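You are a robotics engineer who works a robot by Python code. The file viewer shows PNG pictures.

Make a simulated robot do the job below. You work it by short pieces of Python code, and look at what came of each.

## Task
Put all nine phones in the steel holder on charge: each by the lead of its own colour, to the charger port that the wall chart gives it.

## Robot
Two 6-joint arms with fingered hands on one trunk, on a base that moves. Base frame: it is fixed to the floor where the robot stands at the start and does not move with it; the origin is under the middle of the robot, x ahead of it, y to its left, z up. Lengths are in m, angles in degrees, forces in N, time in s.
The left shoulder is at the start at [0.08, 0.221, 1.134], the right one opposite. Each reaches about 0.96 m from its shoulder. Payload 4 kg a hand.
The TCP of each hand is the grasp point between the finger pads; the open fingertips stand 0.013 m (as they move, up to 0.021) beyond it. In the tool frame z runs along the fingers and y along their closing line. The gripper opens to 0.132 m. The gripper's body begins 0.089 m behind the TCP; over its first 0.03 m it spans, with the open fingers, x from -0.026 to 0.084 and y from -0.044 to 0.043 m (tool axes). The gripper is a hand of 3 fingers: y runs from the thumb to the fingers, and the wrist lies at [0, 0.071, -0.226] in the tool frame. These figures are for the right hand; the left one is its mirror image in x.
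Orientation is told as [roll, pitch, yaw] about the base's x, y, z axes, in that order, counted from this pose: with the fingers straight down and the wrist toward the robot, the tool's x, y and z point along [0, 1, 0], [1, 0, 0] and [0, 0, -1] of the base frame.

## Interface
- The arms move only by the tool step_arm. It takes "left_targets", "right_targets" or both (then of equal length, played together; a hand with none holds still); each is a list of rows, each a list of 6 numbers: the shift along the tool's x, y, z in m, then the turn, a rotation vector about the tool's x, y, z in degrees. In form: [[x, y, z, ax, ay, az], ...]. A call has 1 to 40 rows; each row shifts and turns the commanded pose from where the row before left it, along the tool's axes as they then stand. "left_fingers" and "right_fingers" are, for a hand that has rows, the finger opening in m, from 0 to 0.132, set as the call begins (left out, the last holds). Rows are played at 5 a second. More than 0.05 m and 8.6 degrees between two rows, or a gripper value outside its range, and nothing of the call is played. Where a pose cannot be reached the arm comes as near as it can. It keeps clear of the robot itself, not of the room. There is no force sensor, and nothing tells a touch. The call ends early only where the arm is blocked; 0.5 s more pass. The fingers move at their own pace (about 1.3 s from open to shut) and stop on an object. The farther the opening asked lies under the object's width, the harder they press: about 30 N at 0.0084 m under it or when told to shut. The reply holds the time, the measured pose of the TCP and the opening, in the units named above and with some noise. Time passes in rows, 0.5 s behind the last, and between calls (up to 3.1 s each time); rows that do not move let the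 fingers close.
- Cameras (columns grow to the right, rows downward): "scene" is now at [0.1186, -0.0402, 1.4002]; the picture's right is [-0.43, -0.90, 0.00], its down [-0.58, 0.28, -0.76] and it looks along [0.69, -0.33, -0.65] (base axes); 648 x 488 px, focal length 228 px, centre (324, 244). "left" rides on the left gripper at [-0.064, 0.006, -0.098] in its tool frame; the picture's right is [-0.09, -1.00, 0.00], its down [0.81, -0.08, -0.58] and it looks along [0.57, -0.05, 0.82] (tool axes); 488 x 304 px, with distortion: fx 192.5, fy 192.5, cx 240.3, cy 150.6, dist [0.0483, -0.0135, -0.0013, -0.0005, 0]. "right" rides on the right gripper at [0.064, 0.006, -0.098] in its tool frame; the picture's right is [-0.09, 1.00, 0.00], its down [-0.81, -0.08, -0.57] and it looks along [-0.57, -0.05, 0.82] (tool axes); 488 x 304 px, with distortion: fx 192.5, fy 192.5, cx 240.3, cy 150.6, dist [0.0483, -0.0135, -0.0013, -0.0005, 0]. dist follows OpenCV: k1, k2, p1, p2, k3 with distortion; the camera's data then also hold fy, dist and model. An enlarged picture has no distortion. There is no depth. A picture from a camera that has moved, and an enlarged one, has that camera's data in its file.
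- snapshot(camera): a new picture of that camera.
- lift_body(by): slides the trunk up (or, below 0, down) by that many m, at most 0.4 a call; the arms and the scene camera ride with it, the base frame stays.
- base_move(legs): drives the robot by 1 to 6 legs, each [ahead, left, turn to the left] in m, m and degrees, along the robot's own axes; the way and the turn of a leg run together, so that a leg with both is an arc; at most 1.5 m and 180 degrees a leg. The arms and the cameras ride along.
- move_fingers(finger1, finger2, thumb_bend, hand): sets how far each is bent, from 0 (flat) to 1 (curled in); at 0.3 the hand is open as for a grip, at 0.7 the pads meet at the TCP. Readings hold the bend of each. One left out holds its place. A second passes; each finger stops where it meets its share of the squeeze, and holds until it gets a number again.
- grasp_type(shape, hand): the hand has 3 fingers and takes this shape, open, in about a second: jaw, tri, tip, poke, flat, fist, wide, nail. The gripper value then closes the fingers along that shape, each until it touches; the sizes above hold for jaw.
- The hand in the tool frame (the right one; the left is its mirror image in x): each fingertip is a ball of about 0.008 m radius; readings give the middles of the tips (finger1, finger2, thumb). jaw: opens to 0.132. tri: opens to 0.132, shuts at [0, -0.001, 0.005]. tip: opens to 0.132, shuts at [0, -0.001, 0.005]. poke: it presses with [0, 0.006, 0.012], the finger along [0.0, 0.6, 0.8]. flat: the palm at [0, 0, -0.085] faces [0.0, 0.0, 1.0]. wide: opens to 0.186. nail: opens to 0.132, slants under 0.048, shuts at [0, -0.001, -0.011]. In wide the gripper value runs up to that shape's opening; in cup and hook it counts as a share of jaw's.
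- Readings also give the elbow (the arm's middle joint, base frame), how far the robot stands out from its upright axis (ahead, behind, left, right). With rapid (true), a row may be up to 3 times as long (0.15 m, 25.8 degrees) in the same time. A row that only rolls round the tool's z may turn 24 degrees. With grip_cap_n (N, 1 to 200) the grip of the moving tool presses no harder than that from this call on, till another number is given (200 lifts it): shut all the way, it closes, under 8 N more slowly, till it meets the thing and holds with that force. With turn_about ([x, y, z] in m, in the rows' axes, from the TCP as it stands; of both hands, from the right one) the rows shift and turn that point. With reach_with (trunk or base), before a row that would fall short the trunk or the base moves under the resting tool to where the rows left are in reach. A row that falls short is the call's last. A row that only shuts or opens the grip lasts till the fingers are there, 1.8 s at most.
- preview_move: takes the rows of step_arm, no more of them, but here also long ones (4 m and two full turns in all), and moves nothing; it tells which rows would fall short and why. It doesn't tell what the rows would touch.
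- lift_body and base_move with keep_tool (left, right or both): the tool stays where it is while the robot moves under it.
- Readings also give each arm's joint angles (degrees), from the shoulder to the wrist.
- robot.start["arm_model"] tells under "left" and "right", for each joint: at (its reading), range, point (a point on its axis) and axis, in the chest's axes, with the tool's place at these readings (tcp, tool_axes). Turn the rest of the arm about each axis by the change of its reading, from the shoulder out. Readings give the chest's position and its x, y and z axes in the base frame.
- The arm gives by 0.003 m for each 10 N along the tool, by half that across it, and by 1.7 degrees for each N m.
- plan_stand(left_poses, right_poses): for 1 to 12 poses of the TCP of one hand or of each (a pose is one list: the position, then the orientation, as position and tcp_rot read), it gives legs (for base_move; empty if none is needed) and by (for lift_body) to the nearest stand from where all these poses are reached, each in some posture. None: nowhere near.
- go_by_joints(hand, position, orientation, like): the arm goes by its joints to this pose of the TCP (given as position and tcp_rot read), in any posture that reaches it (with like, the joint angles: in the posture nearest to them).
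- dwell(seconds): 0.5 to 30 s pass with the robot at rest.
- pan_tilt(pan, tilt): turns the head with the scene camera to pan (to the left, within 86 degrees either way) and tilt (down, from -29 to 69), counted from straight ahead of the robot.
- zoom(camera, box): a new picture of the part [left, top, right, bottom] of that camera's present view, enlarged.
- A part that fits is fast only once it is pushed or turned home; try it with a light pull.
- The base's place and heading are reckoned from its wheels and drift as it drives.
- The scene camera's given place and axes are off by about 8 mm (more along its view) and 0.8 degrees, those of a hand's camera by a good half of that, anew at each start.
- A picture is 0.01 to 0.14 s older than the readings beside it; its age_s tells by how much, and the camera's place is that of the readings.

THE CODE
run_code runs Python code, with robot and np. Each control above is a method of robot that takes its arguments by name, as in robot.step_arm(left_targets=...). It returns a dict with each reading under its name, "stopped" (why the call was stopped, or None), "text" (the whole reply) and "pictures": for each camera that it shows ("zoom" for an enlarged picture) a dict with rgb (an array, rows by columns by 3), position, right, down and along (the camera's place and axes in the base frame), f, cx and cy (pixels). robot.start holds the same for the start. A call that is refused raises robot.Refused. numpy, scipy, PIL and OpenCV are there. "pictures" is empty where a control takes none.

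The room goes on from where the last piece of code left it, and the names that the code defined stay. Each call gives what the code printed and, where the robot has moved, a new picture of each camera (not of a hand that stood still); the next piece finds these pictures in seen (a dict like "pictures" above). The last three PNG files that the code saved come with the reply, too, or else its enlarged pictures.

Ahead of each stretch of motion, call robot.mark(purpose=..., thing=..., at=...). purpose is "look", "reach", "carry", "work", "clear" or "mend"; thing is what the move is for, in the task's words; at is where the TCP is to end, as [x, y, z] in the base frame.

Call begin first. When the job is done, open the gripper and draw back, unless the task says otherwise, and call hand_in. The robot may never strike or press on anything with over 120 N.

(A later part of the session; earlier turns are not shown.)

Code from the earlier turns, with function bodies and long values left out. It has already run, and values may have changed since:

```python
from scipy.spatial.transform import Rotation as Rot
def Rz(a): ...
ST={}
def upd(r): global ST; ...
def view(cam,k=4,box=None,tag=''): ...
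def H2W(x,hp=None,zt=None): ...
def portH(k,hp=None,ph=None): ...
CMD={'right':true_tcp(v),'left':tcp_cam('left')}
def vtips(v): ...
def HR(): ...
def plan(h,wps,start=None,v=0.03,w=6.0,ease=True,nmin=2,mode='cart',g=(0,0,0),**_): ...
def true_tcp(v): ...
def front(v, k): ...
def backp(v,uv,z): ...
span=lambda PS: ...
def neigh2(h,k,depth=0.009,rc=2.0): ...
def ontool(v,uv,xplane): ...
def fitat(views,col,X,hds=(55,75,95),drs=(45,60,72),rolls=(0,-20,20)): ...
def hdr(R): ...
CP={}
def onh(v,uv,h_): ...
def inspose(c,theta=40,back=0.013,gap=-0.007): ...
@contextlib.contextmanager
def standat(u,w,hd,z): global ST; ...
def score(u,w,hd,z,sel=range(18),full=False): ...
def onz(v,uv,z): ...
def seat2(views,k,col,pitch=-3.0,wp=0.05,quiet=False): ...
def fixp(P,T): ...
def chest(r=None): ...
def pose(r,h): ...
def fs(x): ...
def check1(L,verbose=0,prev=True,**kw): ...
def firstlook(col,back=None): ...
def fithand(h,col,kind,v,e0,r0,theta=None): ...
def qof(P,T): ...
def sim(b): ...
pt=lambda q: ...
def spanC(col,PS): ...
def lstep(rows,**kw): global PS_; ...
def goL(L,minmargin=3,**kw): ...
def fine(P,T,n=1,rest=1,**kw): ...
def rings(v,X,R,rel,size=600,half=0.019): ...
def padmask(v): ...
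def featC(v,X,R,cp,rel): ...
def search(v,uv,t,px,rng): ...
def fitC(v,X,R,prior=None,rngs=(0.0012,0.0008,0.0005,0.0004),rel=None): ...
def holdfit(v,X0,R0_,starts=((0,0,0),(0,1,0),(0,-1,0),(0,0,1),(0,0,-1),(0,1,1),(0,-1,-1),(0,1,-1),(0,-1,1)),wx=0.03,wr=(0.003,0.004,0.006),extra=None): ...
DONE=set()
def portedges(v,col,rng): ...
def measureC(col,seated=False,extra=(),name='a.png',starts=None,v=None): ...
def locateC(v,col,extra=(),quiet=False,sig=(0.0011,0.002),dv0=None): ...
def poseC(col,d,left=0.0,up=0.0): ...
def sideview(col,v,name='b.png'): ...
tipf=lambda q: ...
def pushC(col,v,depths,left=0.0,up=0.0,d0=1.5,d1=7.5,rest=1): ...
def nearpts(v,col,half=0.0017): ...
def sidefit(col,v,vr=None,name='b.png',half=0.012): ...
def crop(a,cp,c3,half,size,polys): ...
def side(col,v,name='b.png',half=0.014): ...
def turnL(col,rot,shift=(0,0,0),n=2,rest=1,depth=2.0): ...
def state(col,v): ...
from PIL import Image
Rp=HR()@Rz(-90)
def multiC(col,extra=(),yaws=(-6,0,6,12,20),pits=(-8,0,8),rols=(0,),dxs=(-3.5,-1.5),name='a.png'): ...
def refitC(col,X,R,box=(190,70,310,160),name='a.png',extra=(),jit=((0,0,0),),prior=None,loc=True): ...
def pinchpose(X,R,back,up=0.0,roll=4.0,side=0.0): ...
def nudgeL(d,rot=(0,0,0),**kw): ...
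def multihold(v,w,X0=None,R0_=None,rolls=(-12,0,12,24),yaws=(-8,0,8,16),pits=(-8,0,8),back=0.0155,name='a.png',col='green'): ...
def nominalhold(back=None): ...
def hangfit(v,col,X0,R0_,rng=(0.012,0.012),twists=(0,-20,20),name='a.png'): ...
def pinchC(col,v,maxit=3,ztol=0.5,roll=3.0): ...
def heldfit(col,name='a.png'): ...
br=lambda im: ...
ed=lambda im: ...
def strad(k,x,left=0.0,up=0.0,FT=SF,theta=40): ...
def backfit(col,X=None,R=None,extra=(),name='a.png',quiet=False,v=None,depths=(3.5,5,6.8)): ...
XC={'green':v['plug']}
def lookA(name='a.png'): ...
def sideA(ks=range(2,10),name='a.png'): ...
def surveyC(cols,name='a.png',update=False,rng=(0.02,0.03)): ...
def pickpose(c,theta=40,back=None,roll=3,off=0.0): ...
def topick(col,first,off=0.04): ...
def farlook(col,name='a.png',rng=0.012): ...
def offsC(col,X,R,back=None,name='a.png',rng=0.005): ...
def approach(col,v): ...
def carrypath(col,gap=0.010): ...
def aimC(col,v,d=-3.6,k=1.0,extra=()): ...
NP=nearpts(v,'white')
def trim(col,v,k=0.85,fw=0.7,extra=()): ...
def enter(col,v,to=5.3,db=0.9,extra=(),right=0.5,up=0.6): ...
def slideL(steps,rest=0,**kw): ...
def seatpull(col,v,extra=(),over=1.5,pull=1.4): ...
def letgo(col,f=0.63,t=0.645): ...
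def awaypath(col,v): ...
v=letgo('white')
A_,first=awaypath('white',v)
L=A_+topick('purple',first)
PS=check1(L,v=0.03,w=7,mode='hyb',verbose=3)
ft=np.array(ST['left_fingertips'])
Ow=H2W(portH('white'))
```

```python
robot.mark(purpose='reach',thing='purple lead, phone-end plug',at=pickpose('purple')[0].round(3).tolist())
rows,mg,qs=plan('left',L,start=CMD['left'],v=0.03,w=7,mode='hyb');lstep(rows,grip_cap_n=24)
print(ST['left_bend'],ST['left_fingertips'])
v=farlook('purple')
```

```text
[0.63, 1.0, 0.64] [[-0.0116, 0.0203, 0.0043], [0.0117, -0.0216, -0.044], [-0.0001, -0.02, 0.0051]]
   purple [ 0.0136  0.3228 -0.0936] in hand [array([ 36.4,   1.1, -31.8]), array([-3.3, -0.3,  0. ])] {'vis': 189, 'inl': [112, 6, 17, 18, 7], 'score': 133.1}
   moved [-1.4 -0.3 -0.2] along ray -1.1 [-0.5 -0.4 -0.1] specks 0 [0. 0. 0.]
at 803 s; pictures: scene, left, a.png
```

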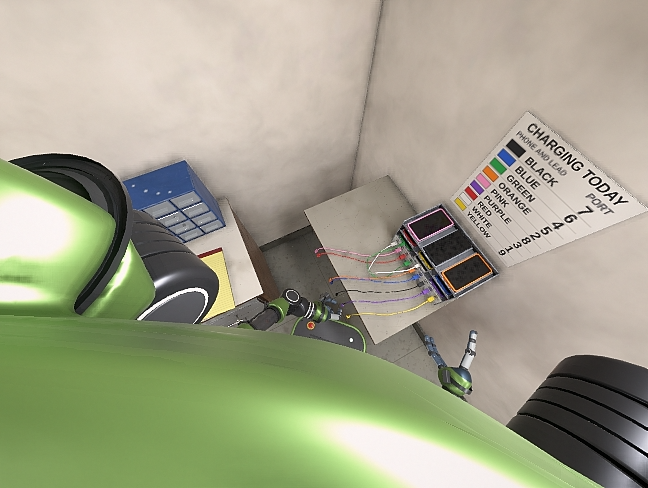

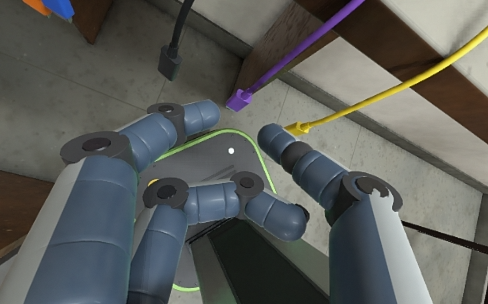

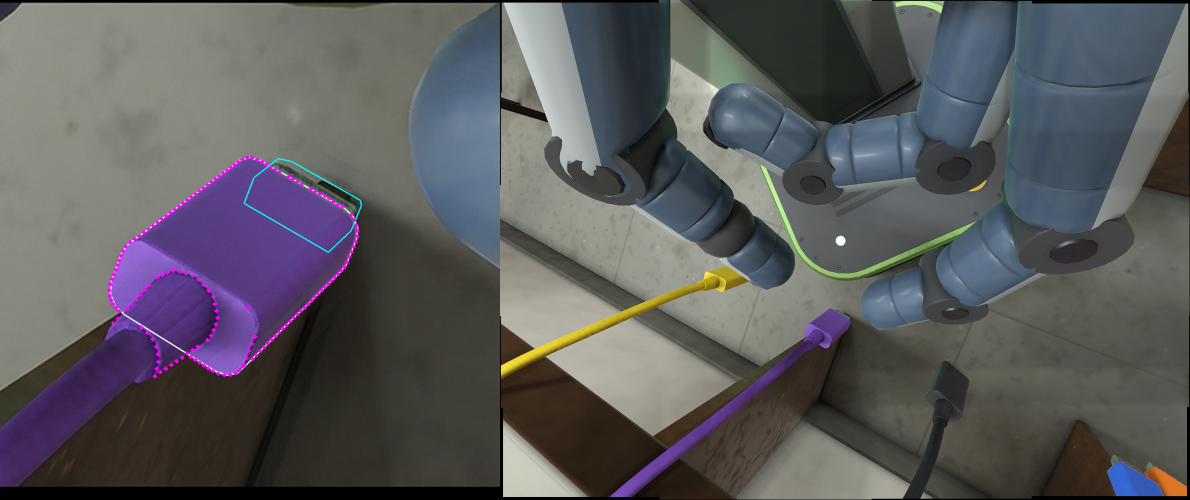

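```python
BK=0.0137;Z0=-0.7
v=approach('purple',v)
vP=pinchC('purple',v)
```

```text
left 5 rows margin 37 jump 4 {'wall': (516, 4), 'holder': (324, 4), 'table': (36, 4), 'desk': (95, 0), 'body': (72, 4)} right arm 320 end q [-26. -18.  62.  91. -54.  11.]
   purple [ 0.0142  0.3226 -0.0939] in hand [array([14. ,  0.4, -1.7]), array([-1.5,  0.7,  0.5])] {'vis': 179, 'inl': [101, 25, 18, 14, 11], 'score': 133.5}
   t 804.8 off [ 0.31 -1.21 -1.72] z to line -1.58 [-1.5  0.7  0.5] balls [[-10.9, -18.5, 3.2], [-17.4, 22.5, -2.6]]
   purple [ 0.0144  0.3234 -0.0934] in hand [array([13.8,  1.9, -1.5]), array([-1.7,  0.7,  0.5])] {'vis': 179, 'inl': [103, 25, 17, 14, 12], 'score': 134.4}
   t 805.3 off [ 0.11  0.31 -1.46] z to line -0.77 [-1.7  0.7  0.5] balls [[-10.7, -20.0, 2.8], [-17.2, 21.0, -2.9]]
closed [0.65, 1.0, 0.74] 0.0083 [[-0.0115, 0.0157, 0.0055], [0.0003, -0.0039, 0.0021]] t 806.3
   held [array([14.9, -3.3,  2.3]), array([10.6, -1.5,  2.9])] balls [[-13.1, -10.3, -0.2], [-13.6, 12.8, -1.3]] {'vis': 110, 'inl': [41, 11, 18, 18, 9], 'score': 65.8}
at 806 s; pictures: scene, left, a.png
```

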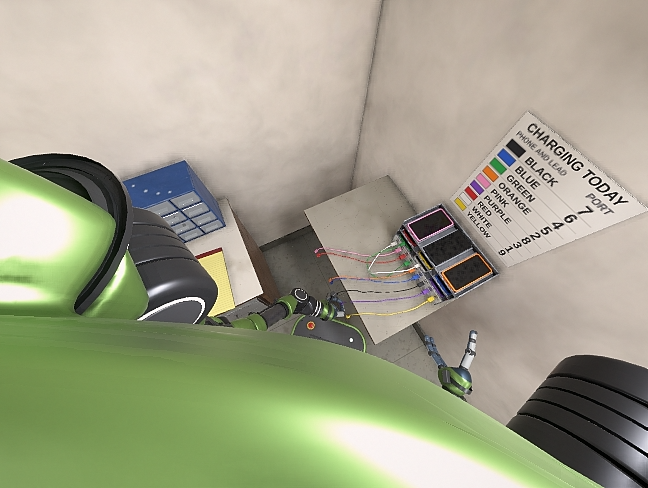

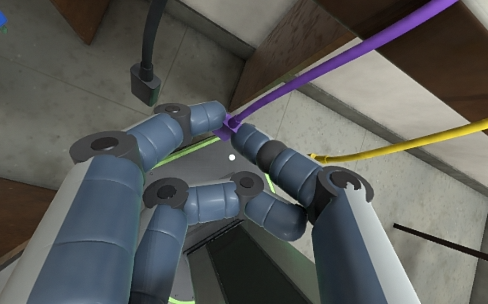

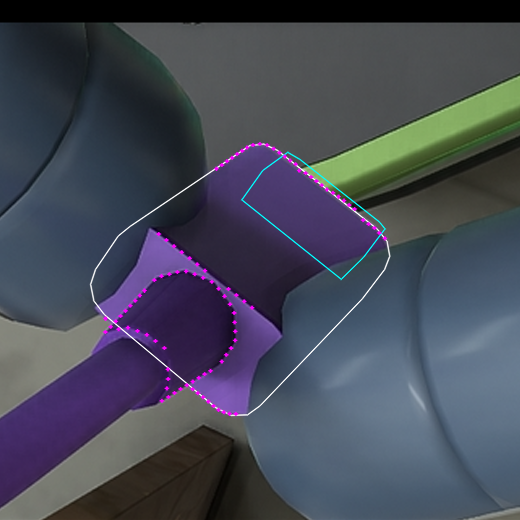

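```python
def carry(col,vP,gap=0.009,L=None):
    CMD['left']=true_tcp(vP);L=L or carrypath(col,gap=gap)
    PS=check1(L,v=0.03,w=7,mode='hyb');sp=spanC(col,PS);print('   span',sp[0].round(3),sp.max().round(3))
    assert sp.max()<max(sp[0]+0.006,0.335)
    robot.mark(purpose='carry',thing=f'{col} lead, phone-end plug to the {col} phone',at=L[-1][0].round(3).tolist())
    goL(L,v=0.03,w=7,mode='hyb')
    v=measureC(col);state(col,v);side(col,v);return v
v=carry('purple',vP)
```

```text
left 33 rows margin 33 jump 7 {'wall': (213, 32), 'holder': (18, 32), 'table': (24, 3), 'desk': (103, 0), 'body': (77, 0)} right arm 117 end q [-64.  19.  62. -28. -76. -26.]
   span 0.322 0.322
   loc specks 0 digits 3 extra 0 ports {'purple': 36, 'yellow': 25} med 0.13 0.01 dv [-0.6  0.4 -0.1] [-0.04  0.14 -0.02] sd [0.18 0.25 0.21]
   tip in/left/up [-9.77 -1.23  2.2 ] ang [-2.3 -1.   0.5] | slip [-0.3  0.   0.3] [-2.  -1.   0.3] lag [ 0.48  1.36 -1.7 ] front -2.01 {'vis': 112, 'inl': [44, 10, 17, 16, 5], 'score': 65.6} t 813.3
   bend [0.65, 1.0, 0.74] open 0.0082 in hand [array([14.6, -3.4,  2.6]), array([ 8.6, -2.6,  3.1])] balls [[-12.9, -10.3, -0.7], [-13.2, 12.8, -1.0]]
at 813 s; pictures: scene, left, a.png, b.png
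```

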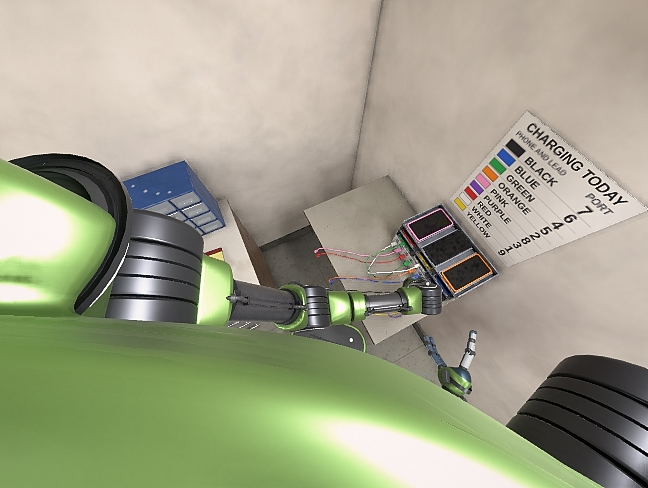

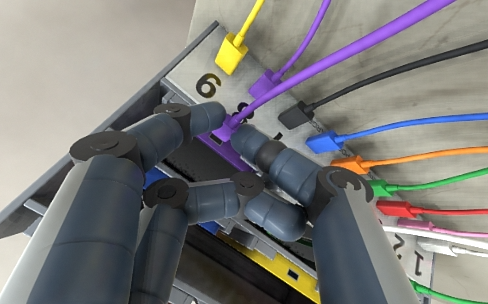

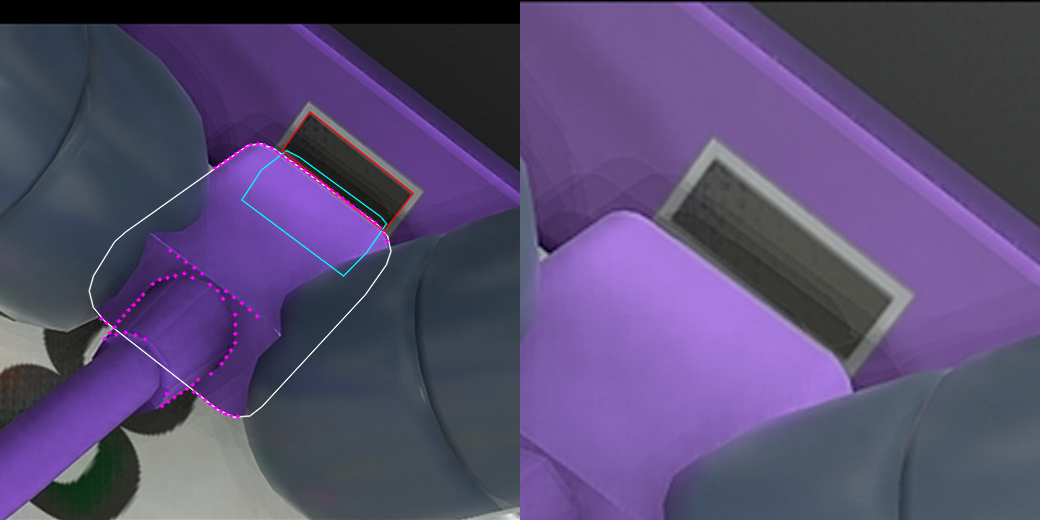

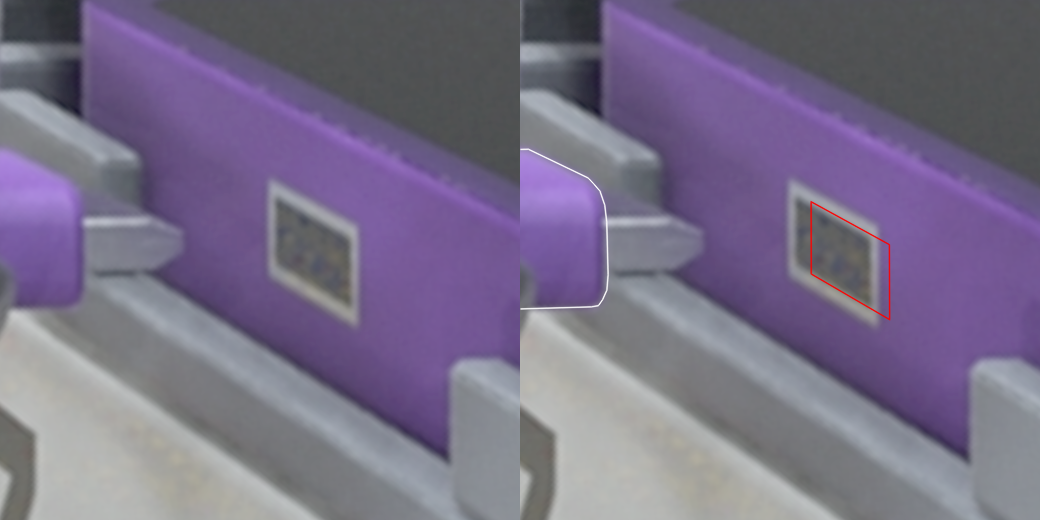

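```python
BIAS=np.array([-0.17,0.45])
NP=nearpts(v,'purple');print(len(NP))
v=aimC('purple',v,d=-3.3,k=0.7,extra=NP);a=side('purple',v)
```

```text
9
   loc specks 0 digits 3 extra 9 ports {'purple': 21, 'yellow': 5} med 0.08 0.01 dv [-0.4  0.2  0.1] [-0.08  0.16 -0.03] sd [0.19 0.23 0.11]
   tip in/left/up [-2.15  0.65  0.86] ang [ 0.3  0.2 -0. ] | slip [-0.1  0.   0. ] [0.  0.1 0. ] lag [-1.26 -1.14  0.06] front -0.09 {'vis': 113, 'inl': [43, 8, 16, 15, 6], 'score': 64.3} t 815.3
at 815 s; pictures: scene, left, a.png, b.png
```

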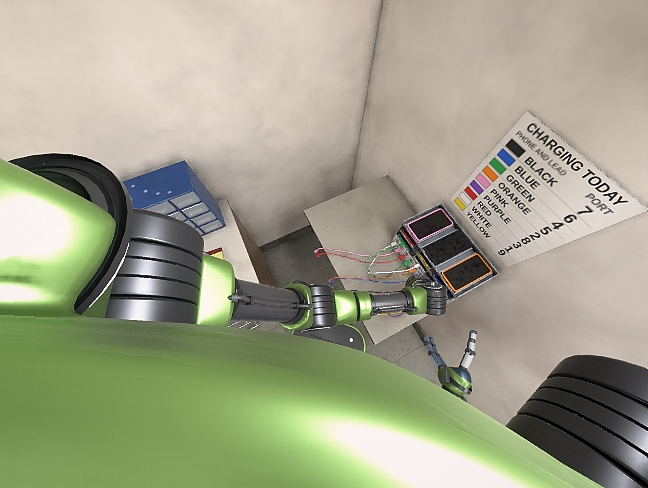

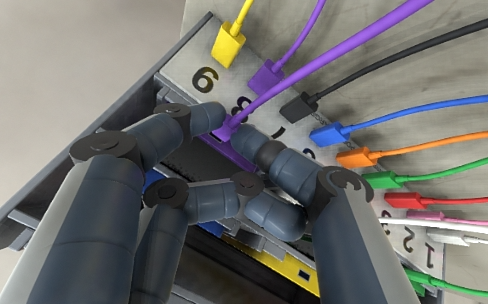

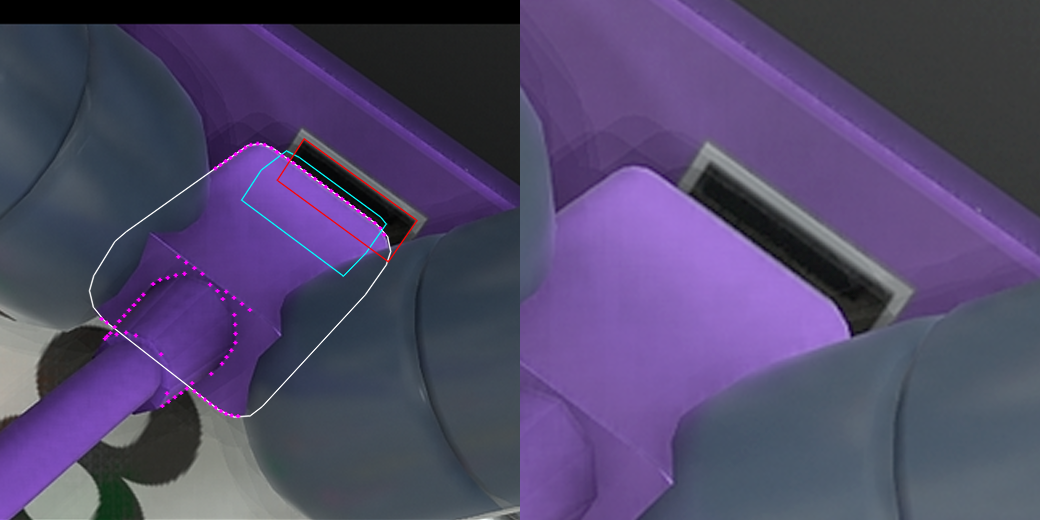

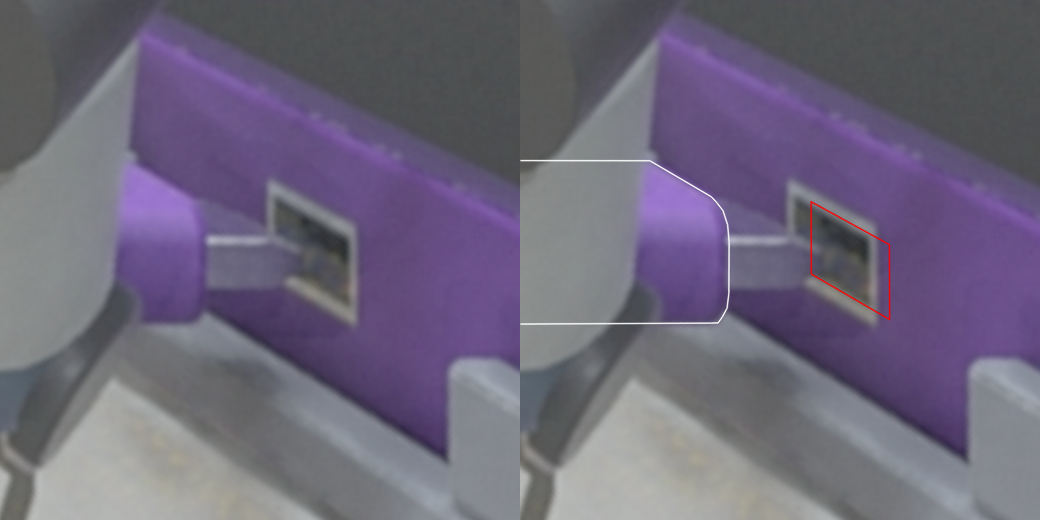

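```python
def enter(col,v,to=5.3,db=0.8,extra=(),right=0.4,up=0.5,k=0.75):
    robot.mark(purpose='work',thing=f'{col} lead, phone-end plug into the {col} phone',at=poseC(col,7)[0].round(3).tolist())
    e=(BIAS-v['tip'][1:])*k;gap=-(v['tip'][0]+db);f0=float(np.clip(gap-1.5,0.15,1.0));d=to+gap-f0;n=int(np.ceil(d/1.6));st=np.zeros((n+1,3));st[0]=(f0,*e);st[1:,0]=d/n;st[-2:,1]-=right/2;st[-2:,2]+=up/2
    slideL(st.round(2).tolist(),rest=1);v=measureC(col,seated=True,extra=extra);state(col,v);side(col,v);return v
v=enter('purple',v,to=5.6,db=0.7,extra=NP)
```

```text
slide [ 7.  -1.   0.2]
   loc specks 0 digits 3 extra 9 ports {'purple': 13} med 0.24 0.05 dv [-0.8 -0.5 -0.1] [-0.1   0.08  0.  ] sd [0.2  0.28 0.15]
   tip in/left/up [1.16 0.11 0.51] ang [0.5 1.1 1.3] | slip [-0.6  0.4 -0.2] [0.2 0.8 1.4] lag [ 1.87 -1.02  0.27] front 1.12 {'vis': 114, 'inl': [44, 10, 16, 13, 7], 'score': 66.2} t 816.7
   bend [0.65, 1.0, 0.74] open 0.0082 in hand [array([13.9, -2.9,  2.4]), array([ 8.8, -1.8,  4.6])] balls [[-12.4, -10.4, -0.6], [-12.2, 12.7, -1.1]]
at 817 s; pictures: scene, left, a.png, b.png
```

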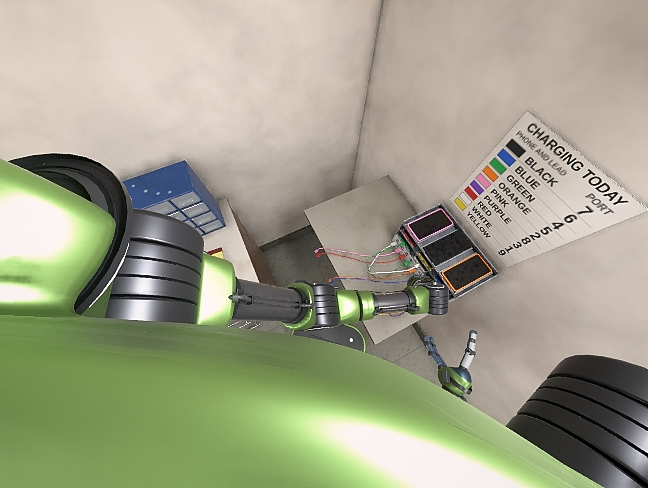

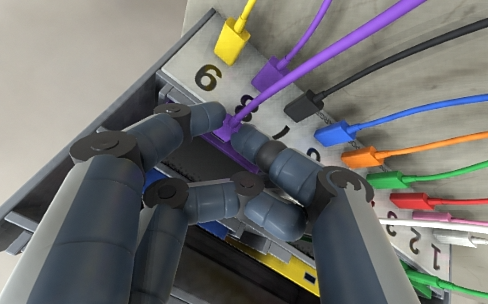

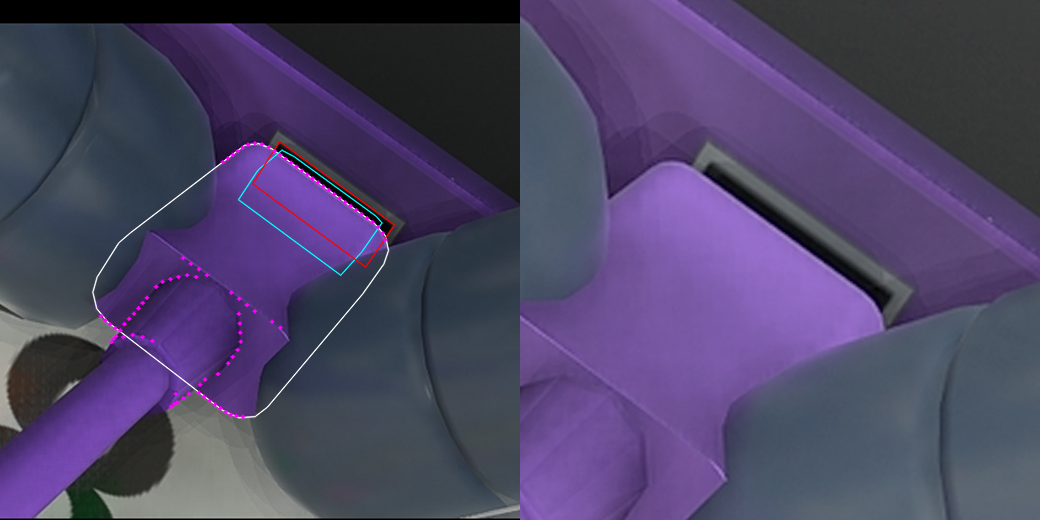

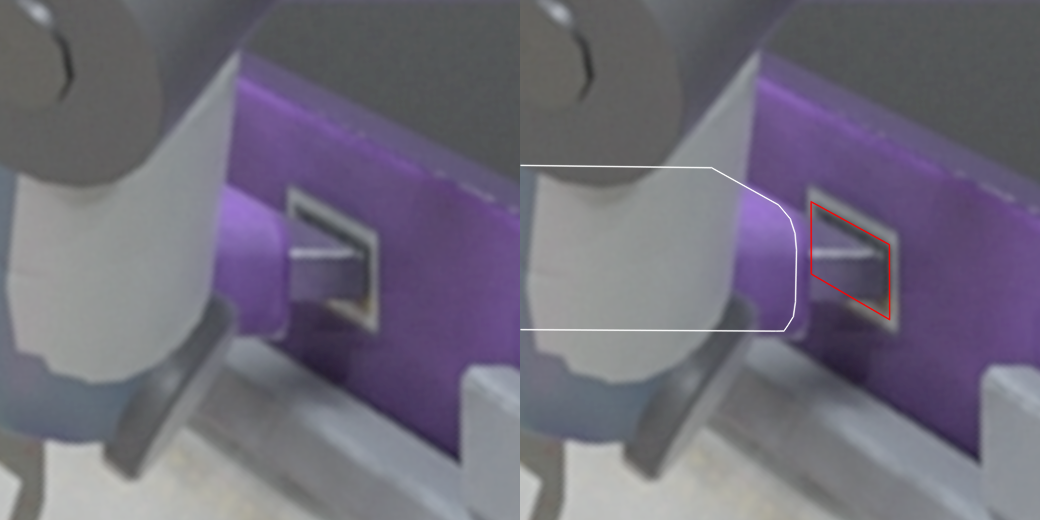

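```python
def drive(col,v,extra=(),d=7.9):
    lat=float(np.clip(0.25*v['ang'][2],-0.8,0.8))-0.15;up=float(np.clip(-0.25*v['ang'][1],-0.8,0.8))+0.45
    slideL([(round(d/4,2),round(lat*f,2),round(up*f,2)) for f in (0.4,0.4,0.2,0)],rest=1,grip_cap_n=30)
    v=measureC(col,seated=True,extra=extra);state(col,v);side(col,v);return v
v=drive('purple',v,NP)
```

```text
slide [7.9 0.2 0.2]
   loc specks 0 digits 3 extra 9 ports {'yellow': 11} med 0.1 0.05 dv [-1.3  0.7  0.1] [-0.02  0.11 -0.07] sd [0.23 0.27 0.16]
   tip in/left/up [ 3.1  -0.21  0.71] ang [-0.  -1.3  1.2] | slip [-1.3  0.3  0.7] [-0.7 -2.5  0.1] lag [ 6.48 -0.34  1.2 ] front 1.82 {'vis': 121, 'inl': [46, 15, 16, 11, 8], 'score': 68.1} t 817.9
   bend [0.66, 1.0, 0.74] open 0.0075 in hand [array([12.5, -2.9,  3.1]), array([ 8.2, -4.3,  4.5])] balls [[-12.5, -10.9, -0.0], [-10.9, 12.5, -1.1]]
at 818 s; pictures: scene, left, a.png, b.png
```

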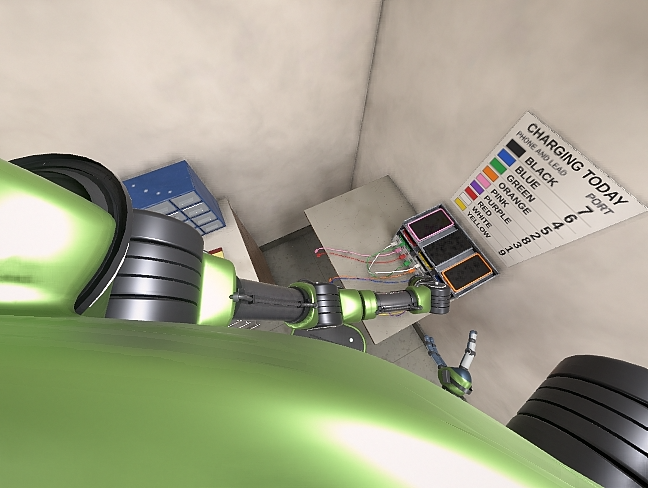

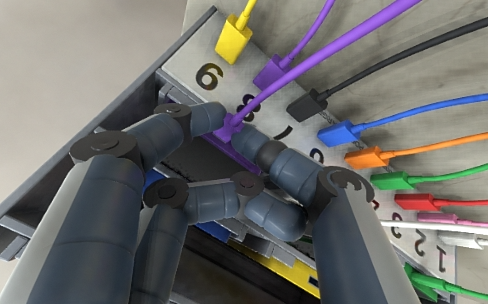

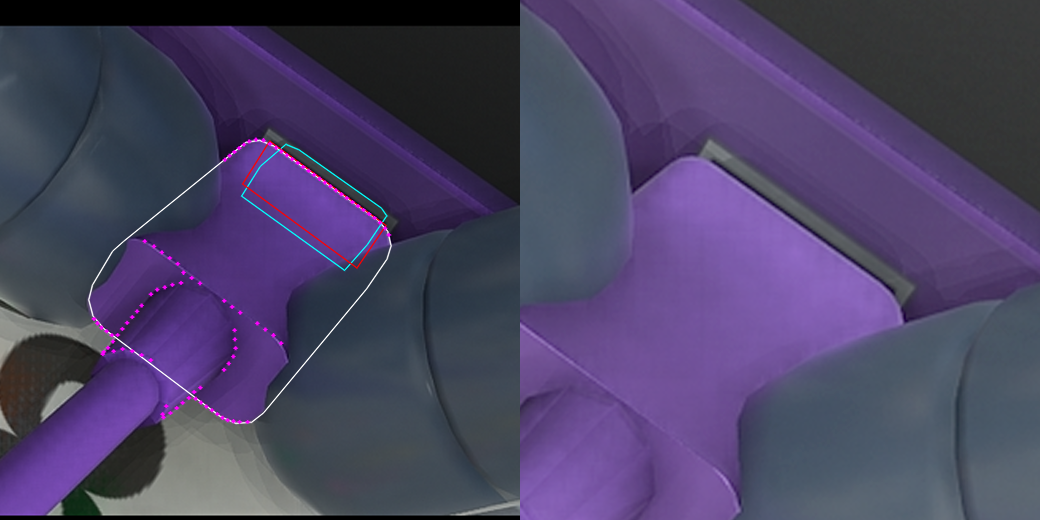

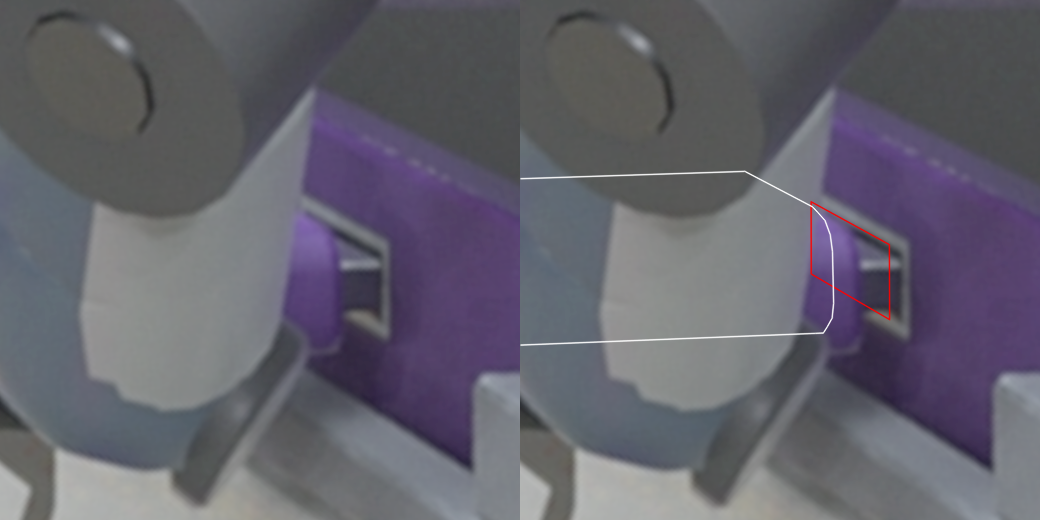

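```python
slideL([(1.6,0.2,0.4),(1.5,0.0,0.2)],rest=1)
v=measureC('purple',seated=True,extra=NP);state('purple',v);a=side('purple',v)
```

```text
slide [3.1 0.2 0.6]
   loc specks 0 digits 2 extra 9 ports {'yellow': 11} med 0.11 0.03 dv [0.3 2.3 0.7] [ 0.01  0.02 -0.04] sd [0.24 0.27 0.13]
   tip in/left/up [ 6.61 -0.16  0.47] ang [-0.3  2.2 -0.4] | slip [-0.5 -0.4 -0.9] [-0.2  3.4 -1.3] lag [ 5.51 -0.81  0.77] front 3.69 {'vis': 121, 'inl': [43, 17, 17, 11, 8], 'score': 67.5} t 818.7
   bend [0.66, 1.0, 0.74] open 0.0075 in hand [array([12.1, -3.1,  2.2]), array([ 8. , -0.8,  3.4])] balls [[-11.8, -10.8, 0.1], [-10.6, 12.6, -0.9]]
at 819 s; pictures: scene, left, a.png, b.png
```

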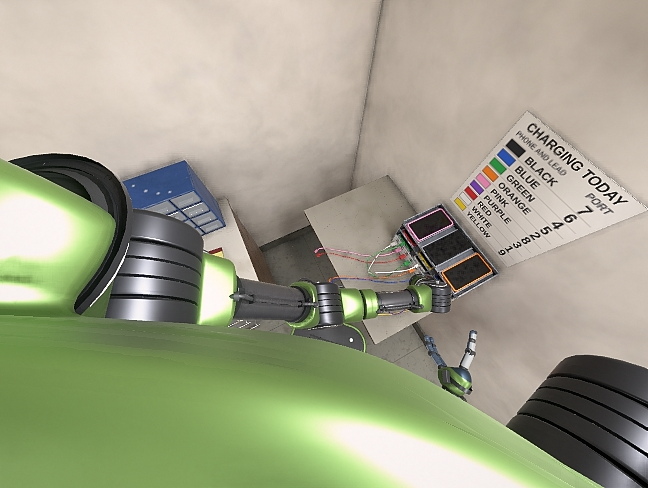

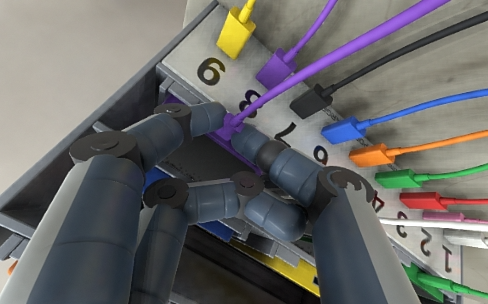

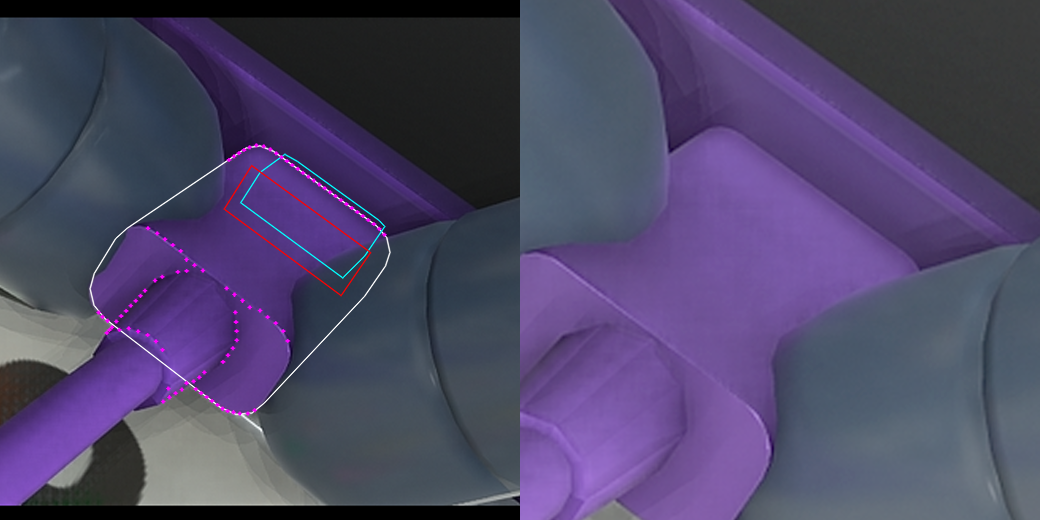

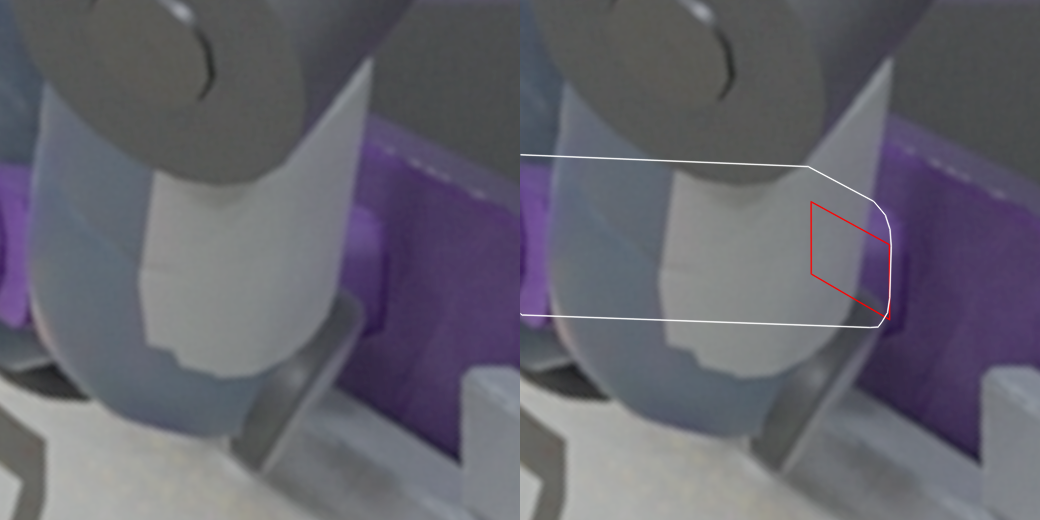

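```python
def seatpull(col,v,extra=(),over=1.2,pull=1.8):
    back=-(v['lag'][0]+over+pull);b=np.array([np.clip(0.25*v['ang'][2],-0.6,0.6),np.clip(-0.25*v['ang'][1],-0.6,0.6)-0.6*np.clip(v['lag'][2],-1,1)])
    slideL([(over,0,0)]+[(round(back/3,2),round(b[0]/3,2),round(b[1]/3,2))]*3,rest=0)
    v=measureC(col,seated=True,extra=extra);state(col,v);side(col,v);return v
v=seatpull('purple',v,NP)
```

```text
slide [-7.3 -0.1 -1. ]
   loc specks 0 digits 2 extra 9 ports {'yellow': 10} med 0.1 0.06 dv [-2.   1.7 -0.9] [ 0.01 -0.03 -0.01] sd [0.26 0.27 0.13]
   tip in/left/up [ 6.34 -0.3   0.63] ang [-0.4  1.5  0.3] | slip [ 1. -0.  0.] [ 0.  -0.4  0.5] lag [-0.49 -0.67 -0.24] front 3.63 {'vis': 115, 'inl': [43, 14, 16, 12, 8], 'score': 65.9} t 820.2
   bend [0.66, 1.0, 0.74] open 0.008 in hand [array([13.1, -3.1,  2.2]), array([ 8. , -1.2,  3.9])] balls [[-12.5, -10.4, 0.0], [-11.5, 12.7, -0.8]]
at 820 s; pictures: scene, a.png, b.png
```

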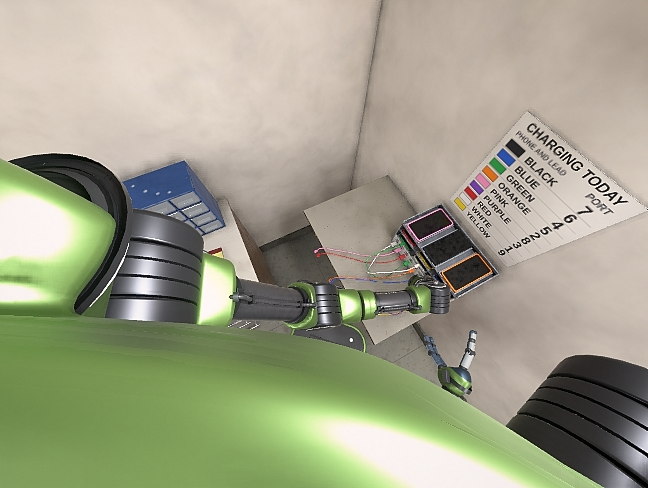

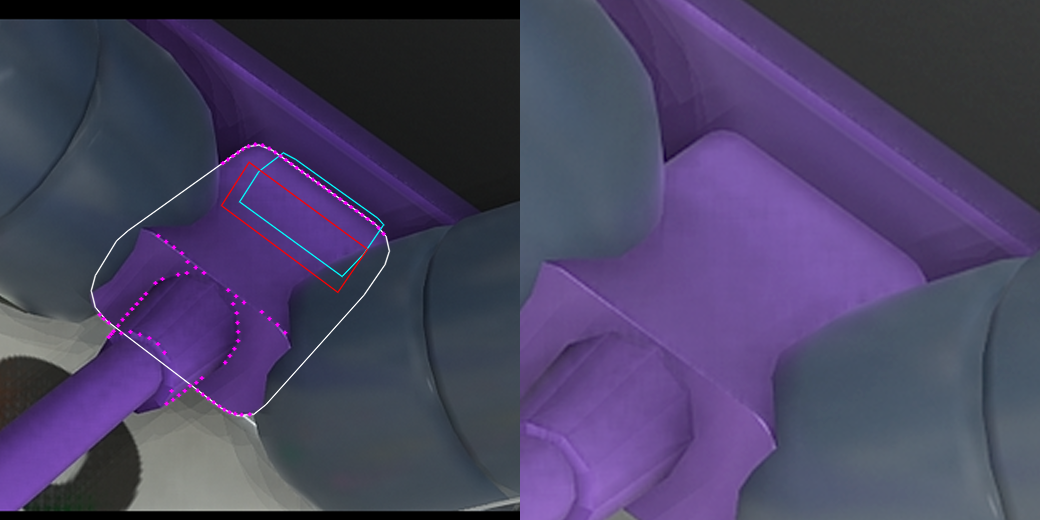

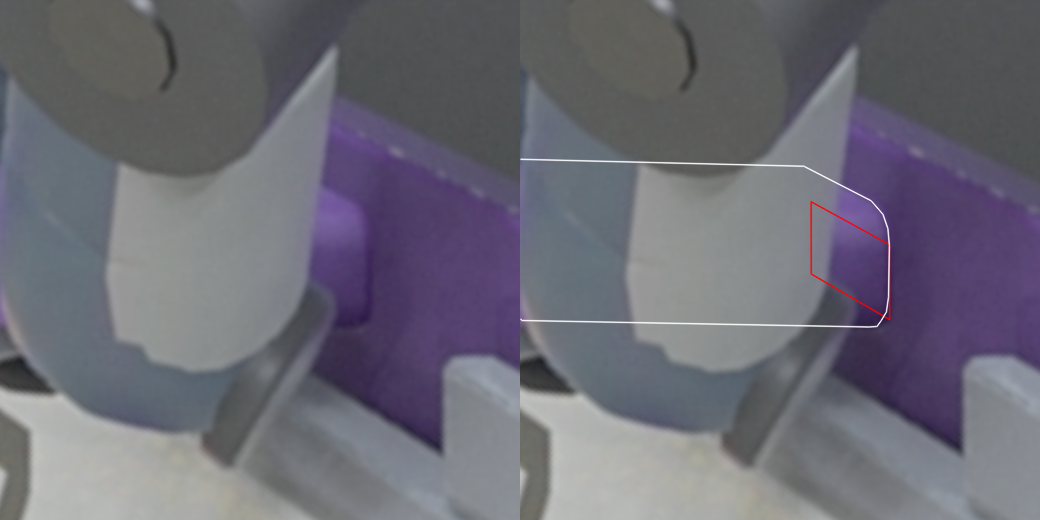

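```python
X,R=CP['red'];Xp,Rq=CP['pink'];print('pink in red frame',((Xp-X)@R*1000).round(1),np.degrees(Rot.from_matrix(R.T@Rq).as_rotvec()).round(0))
v=letgo('purple',0.635,0.64);print(ST['left_fingertips'])
A_,first=awaypath('purple',v);E1=1.0
L=A_+topick('red',first);PS=check1(L,v=0.03,w=7,mode='hyb',verbose=3)
ft=np.array(ST['left_fingertips']);Ow=H2W(portH('purple'))
for P,T in PS[:3]: print(((P+ft[[0,2]]@T.T-Ow)@Rp*1000).round(1).tolist())
P,T=pickpose('red');print('finger in pink frame',((P+T@ft[0]-Xp)@Rq*1000).round(1),'knuckle',((P+T@[-0.012,0.036,-0.009]-Xp)@Rq*1000).round(1))
```

```text
pink in red frame [ 17.  -21.9   0.2] [-6.  5.  7.]
   loc specks 0 digits 2 extra 8 ports {'yellow': 24} med 0.08 0.01 dv [-1.4  2.   0.6] [-0.01  0.18 -0.06] sd [0.2  0.26 0.12]
   front [-0.22  0.35  0.47] tip [6.78 0.33 0.46] ang [-3.3  0.1 -0.1] lag [-0.05 -0.48  0.08] {'vis': 176, 'inl': [105, 14, 13, 8, 6], 'score': 119.1} balls [[-11.6, -15.0, 2.4], [-16.9, 25.3, -8.4]]
   front 3.43 [0.62, 1.0, 0.63]
[[-0.012, 0.0203, 0.0048], [0.0117, -0.0216, -0.044], [0.0004, -0.0199, 0.0041]]
  left 31 rows margin 16 jump 8 {'wall': (199, 0), 'holder': (4, 0), 'table': (34, 30), 'desk': (159, 30), 'body': (67, 20)} right arm 109 end q [ 11.  -3.  76.  39. -99.  28.]
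     0 [-0.098  0.014  0.088] [-65.  22.  59. -30. -78. -26.]
     3 [-0.098  0.068  0.118] [-67.  12.  79. -29. -87. -29.]
     6 [-0.072  0.114  0.116] [-64.   4.  90. -23. -90. -24.]
     9 [-0.021  0.153  0.113] [-56.  -4.  98. -12. -91. -15.]
     12 [0.035 0.188 0.108] [-45.  -9. 103.   0. -92.  -5.]
     15 [0.083 0.222 0.102] [-35. -13. 105.   9. -94.   3.]
     18 [0.135 0.254 0.091] [-23. -15. 105.  16. -95.   8.]
     21 [0.184 0.283 0.077] [-11. -14. 102.  22. -96.  14.]
     24 [0.223 0.308 0.057] [ -0. -12.  97.  29. -97.  19.]
     27 [0.246 0.328 0.024] [  8.  -8.  87.  35. -98.  25.]
     30 [ 0.254  0.337 -0.004] [ 11.  -3.  76.  39. -99.  28.]
[[-15.9, -18.5, 8.5], [-21.2, 21.9, -2.3]]
[[-25.4, -18.7, 19.0], [-30.7, 21.6, 8.2]]
[[-47.4, -19.0, 32.4], [-52.6, 21.4, 21.6]]
finger in pink frame [-26.9   5.7  -0.7] knuckle [-33.   -9.8  12. ]
at 821 s; pictures: scene, left, a.png
```

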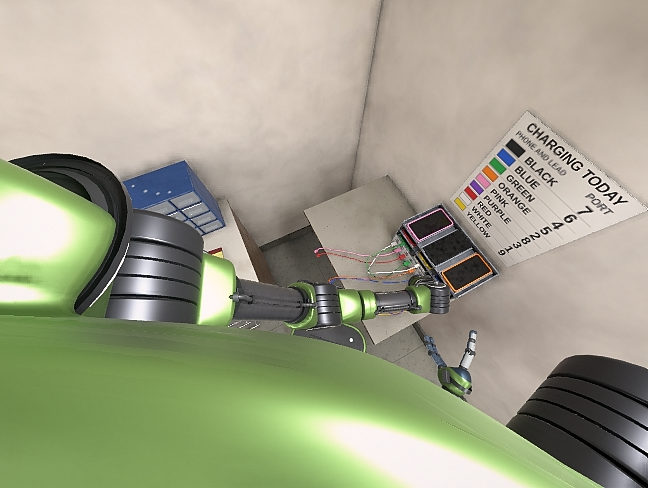

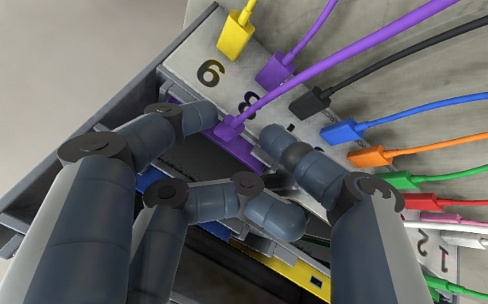

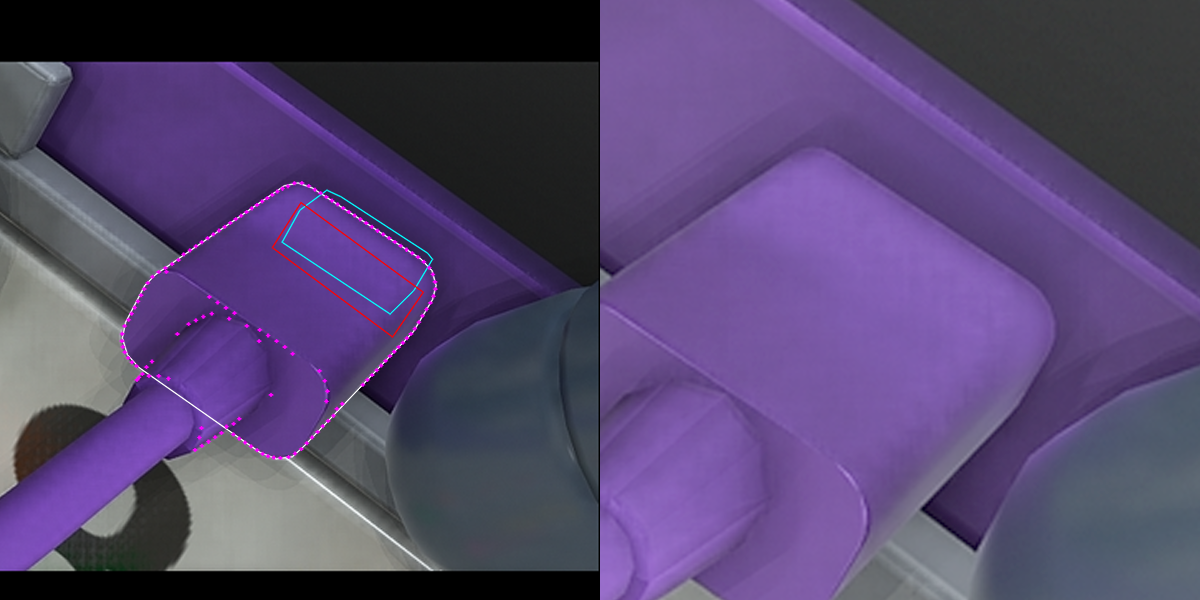

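```python
robot.mark(purpose='reach',thing='red lead, phone-end plug',at=pickpose('red')[0].round(3).tolist())
rows,mg,qs=plan('left',L,start=CMD['left'],v=0.03,w=7,mode='hyb');lstep(rows,grip_cap_n=24)
v=farlook('red')
```

```text
red [ 0.2583  0.3234 -0.051 ] in hand [array([ 33.7,   4.7, -26.7]), array([-7.1,  0.2, -0.5])] {'vis': 187, 'inl': [114, 14, 15, 17, 12], 'score': 132.6}
   moved [-3.5  0.6  3.4] along ray -4.4 [-3.7  0.5 -0.2] specks 1 [ 0.0009  0.0002 -0.0006]
at 829 s; pictures: scene, left, a.png
```

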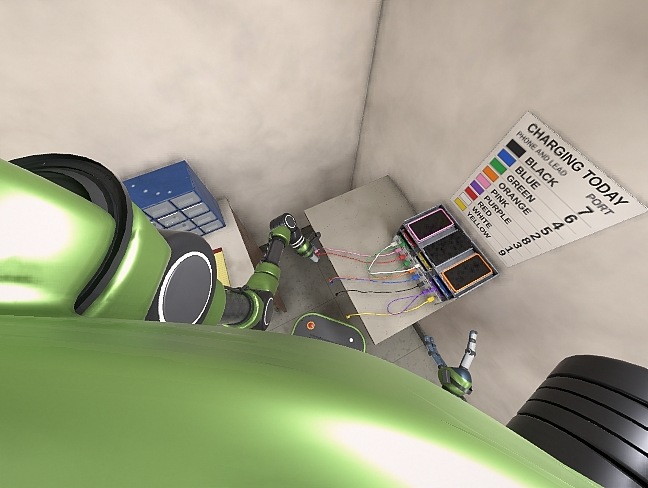

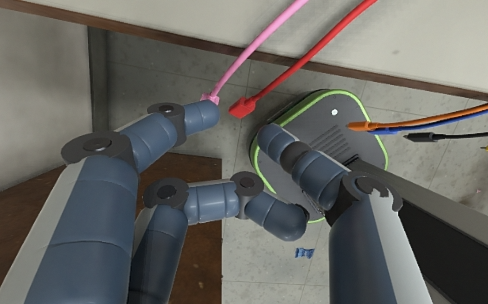

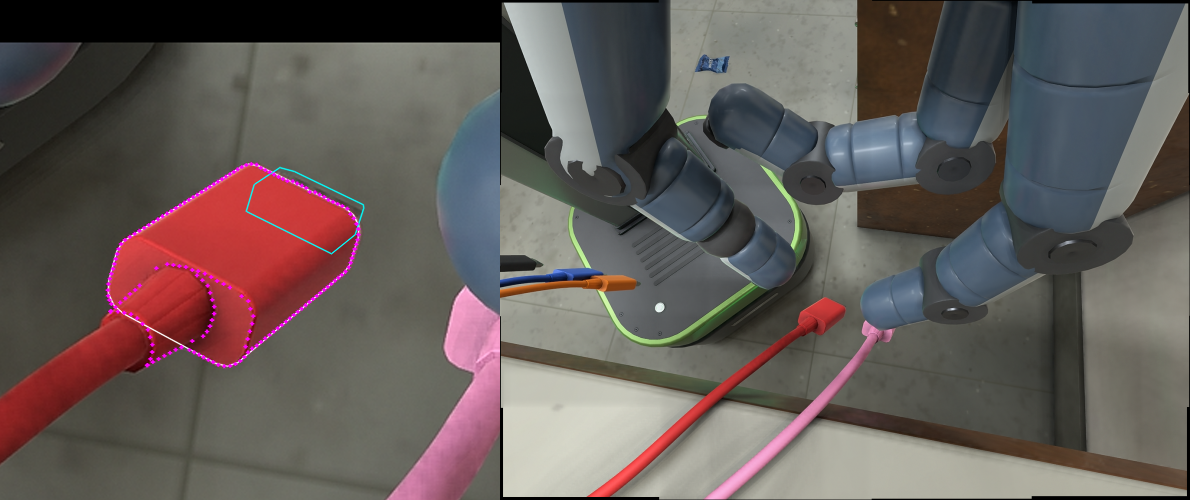

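```python
v=approach('red',v)
vw=view('left',4,[130,40,350,190],'wide');Image.fromarray(vw['rgb'][::-1,::-1]).save('b.png')
```

```text
left 5 rows margin 17 jump 3 {'wall': (477, 4), 'holder': (298, 4), 'table': (21, 4), 'desk': (153, 4), 'body': (149, 0)} right arm 387 end q [ 10.  -1.  68.  41. -90.  25.]
   red [ 0.2586  0.3238 -0.0511] in hand [array([13.1,  0.1,  1.4]), array([-2.6,  0.2, -0. ])] {'vis': 176, 'inl': [102, 16, 18, 16, 8], 'score': 128.5}
   t 830.1 off [-0.57 -0.9   1.38] z to line 1.41 [-2.6  0.2 -0. ] balls [[-9.6, -18.2, -0.6], [-17.5, 21.7, -4.1]]
at 830 s; pictures: scene, left, a.png, b.png
```

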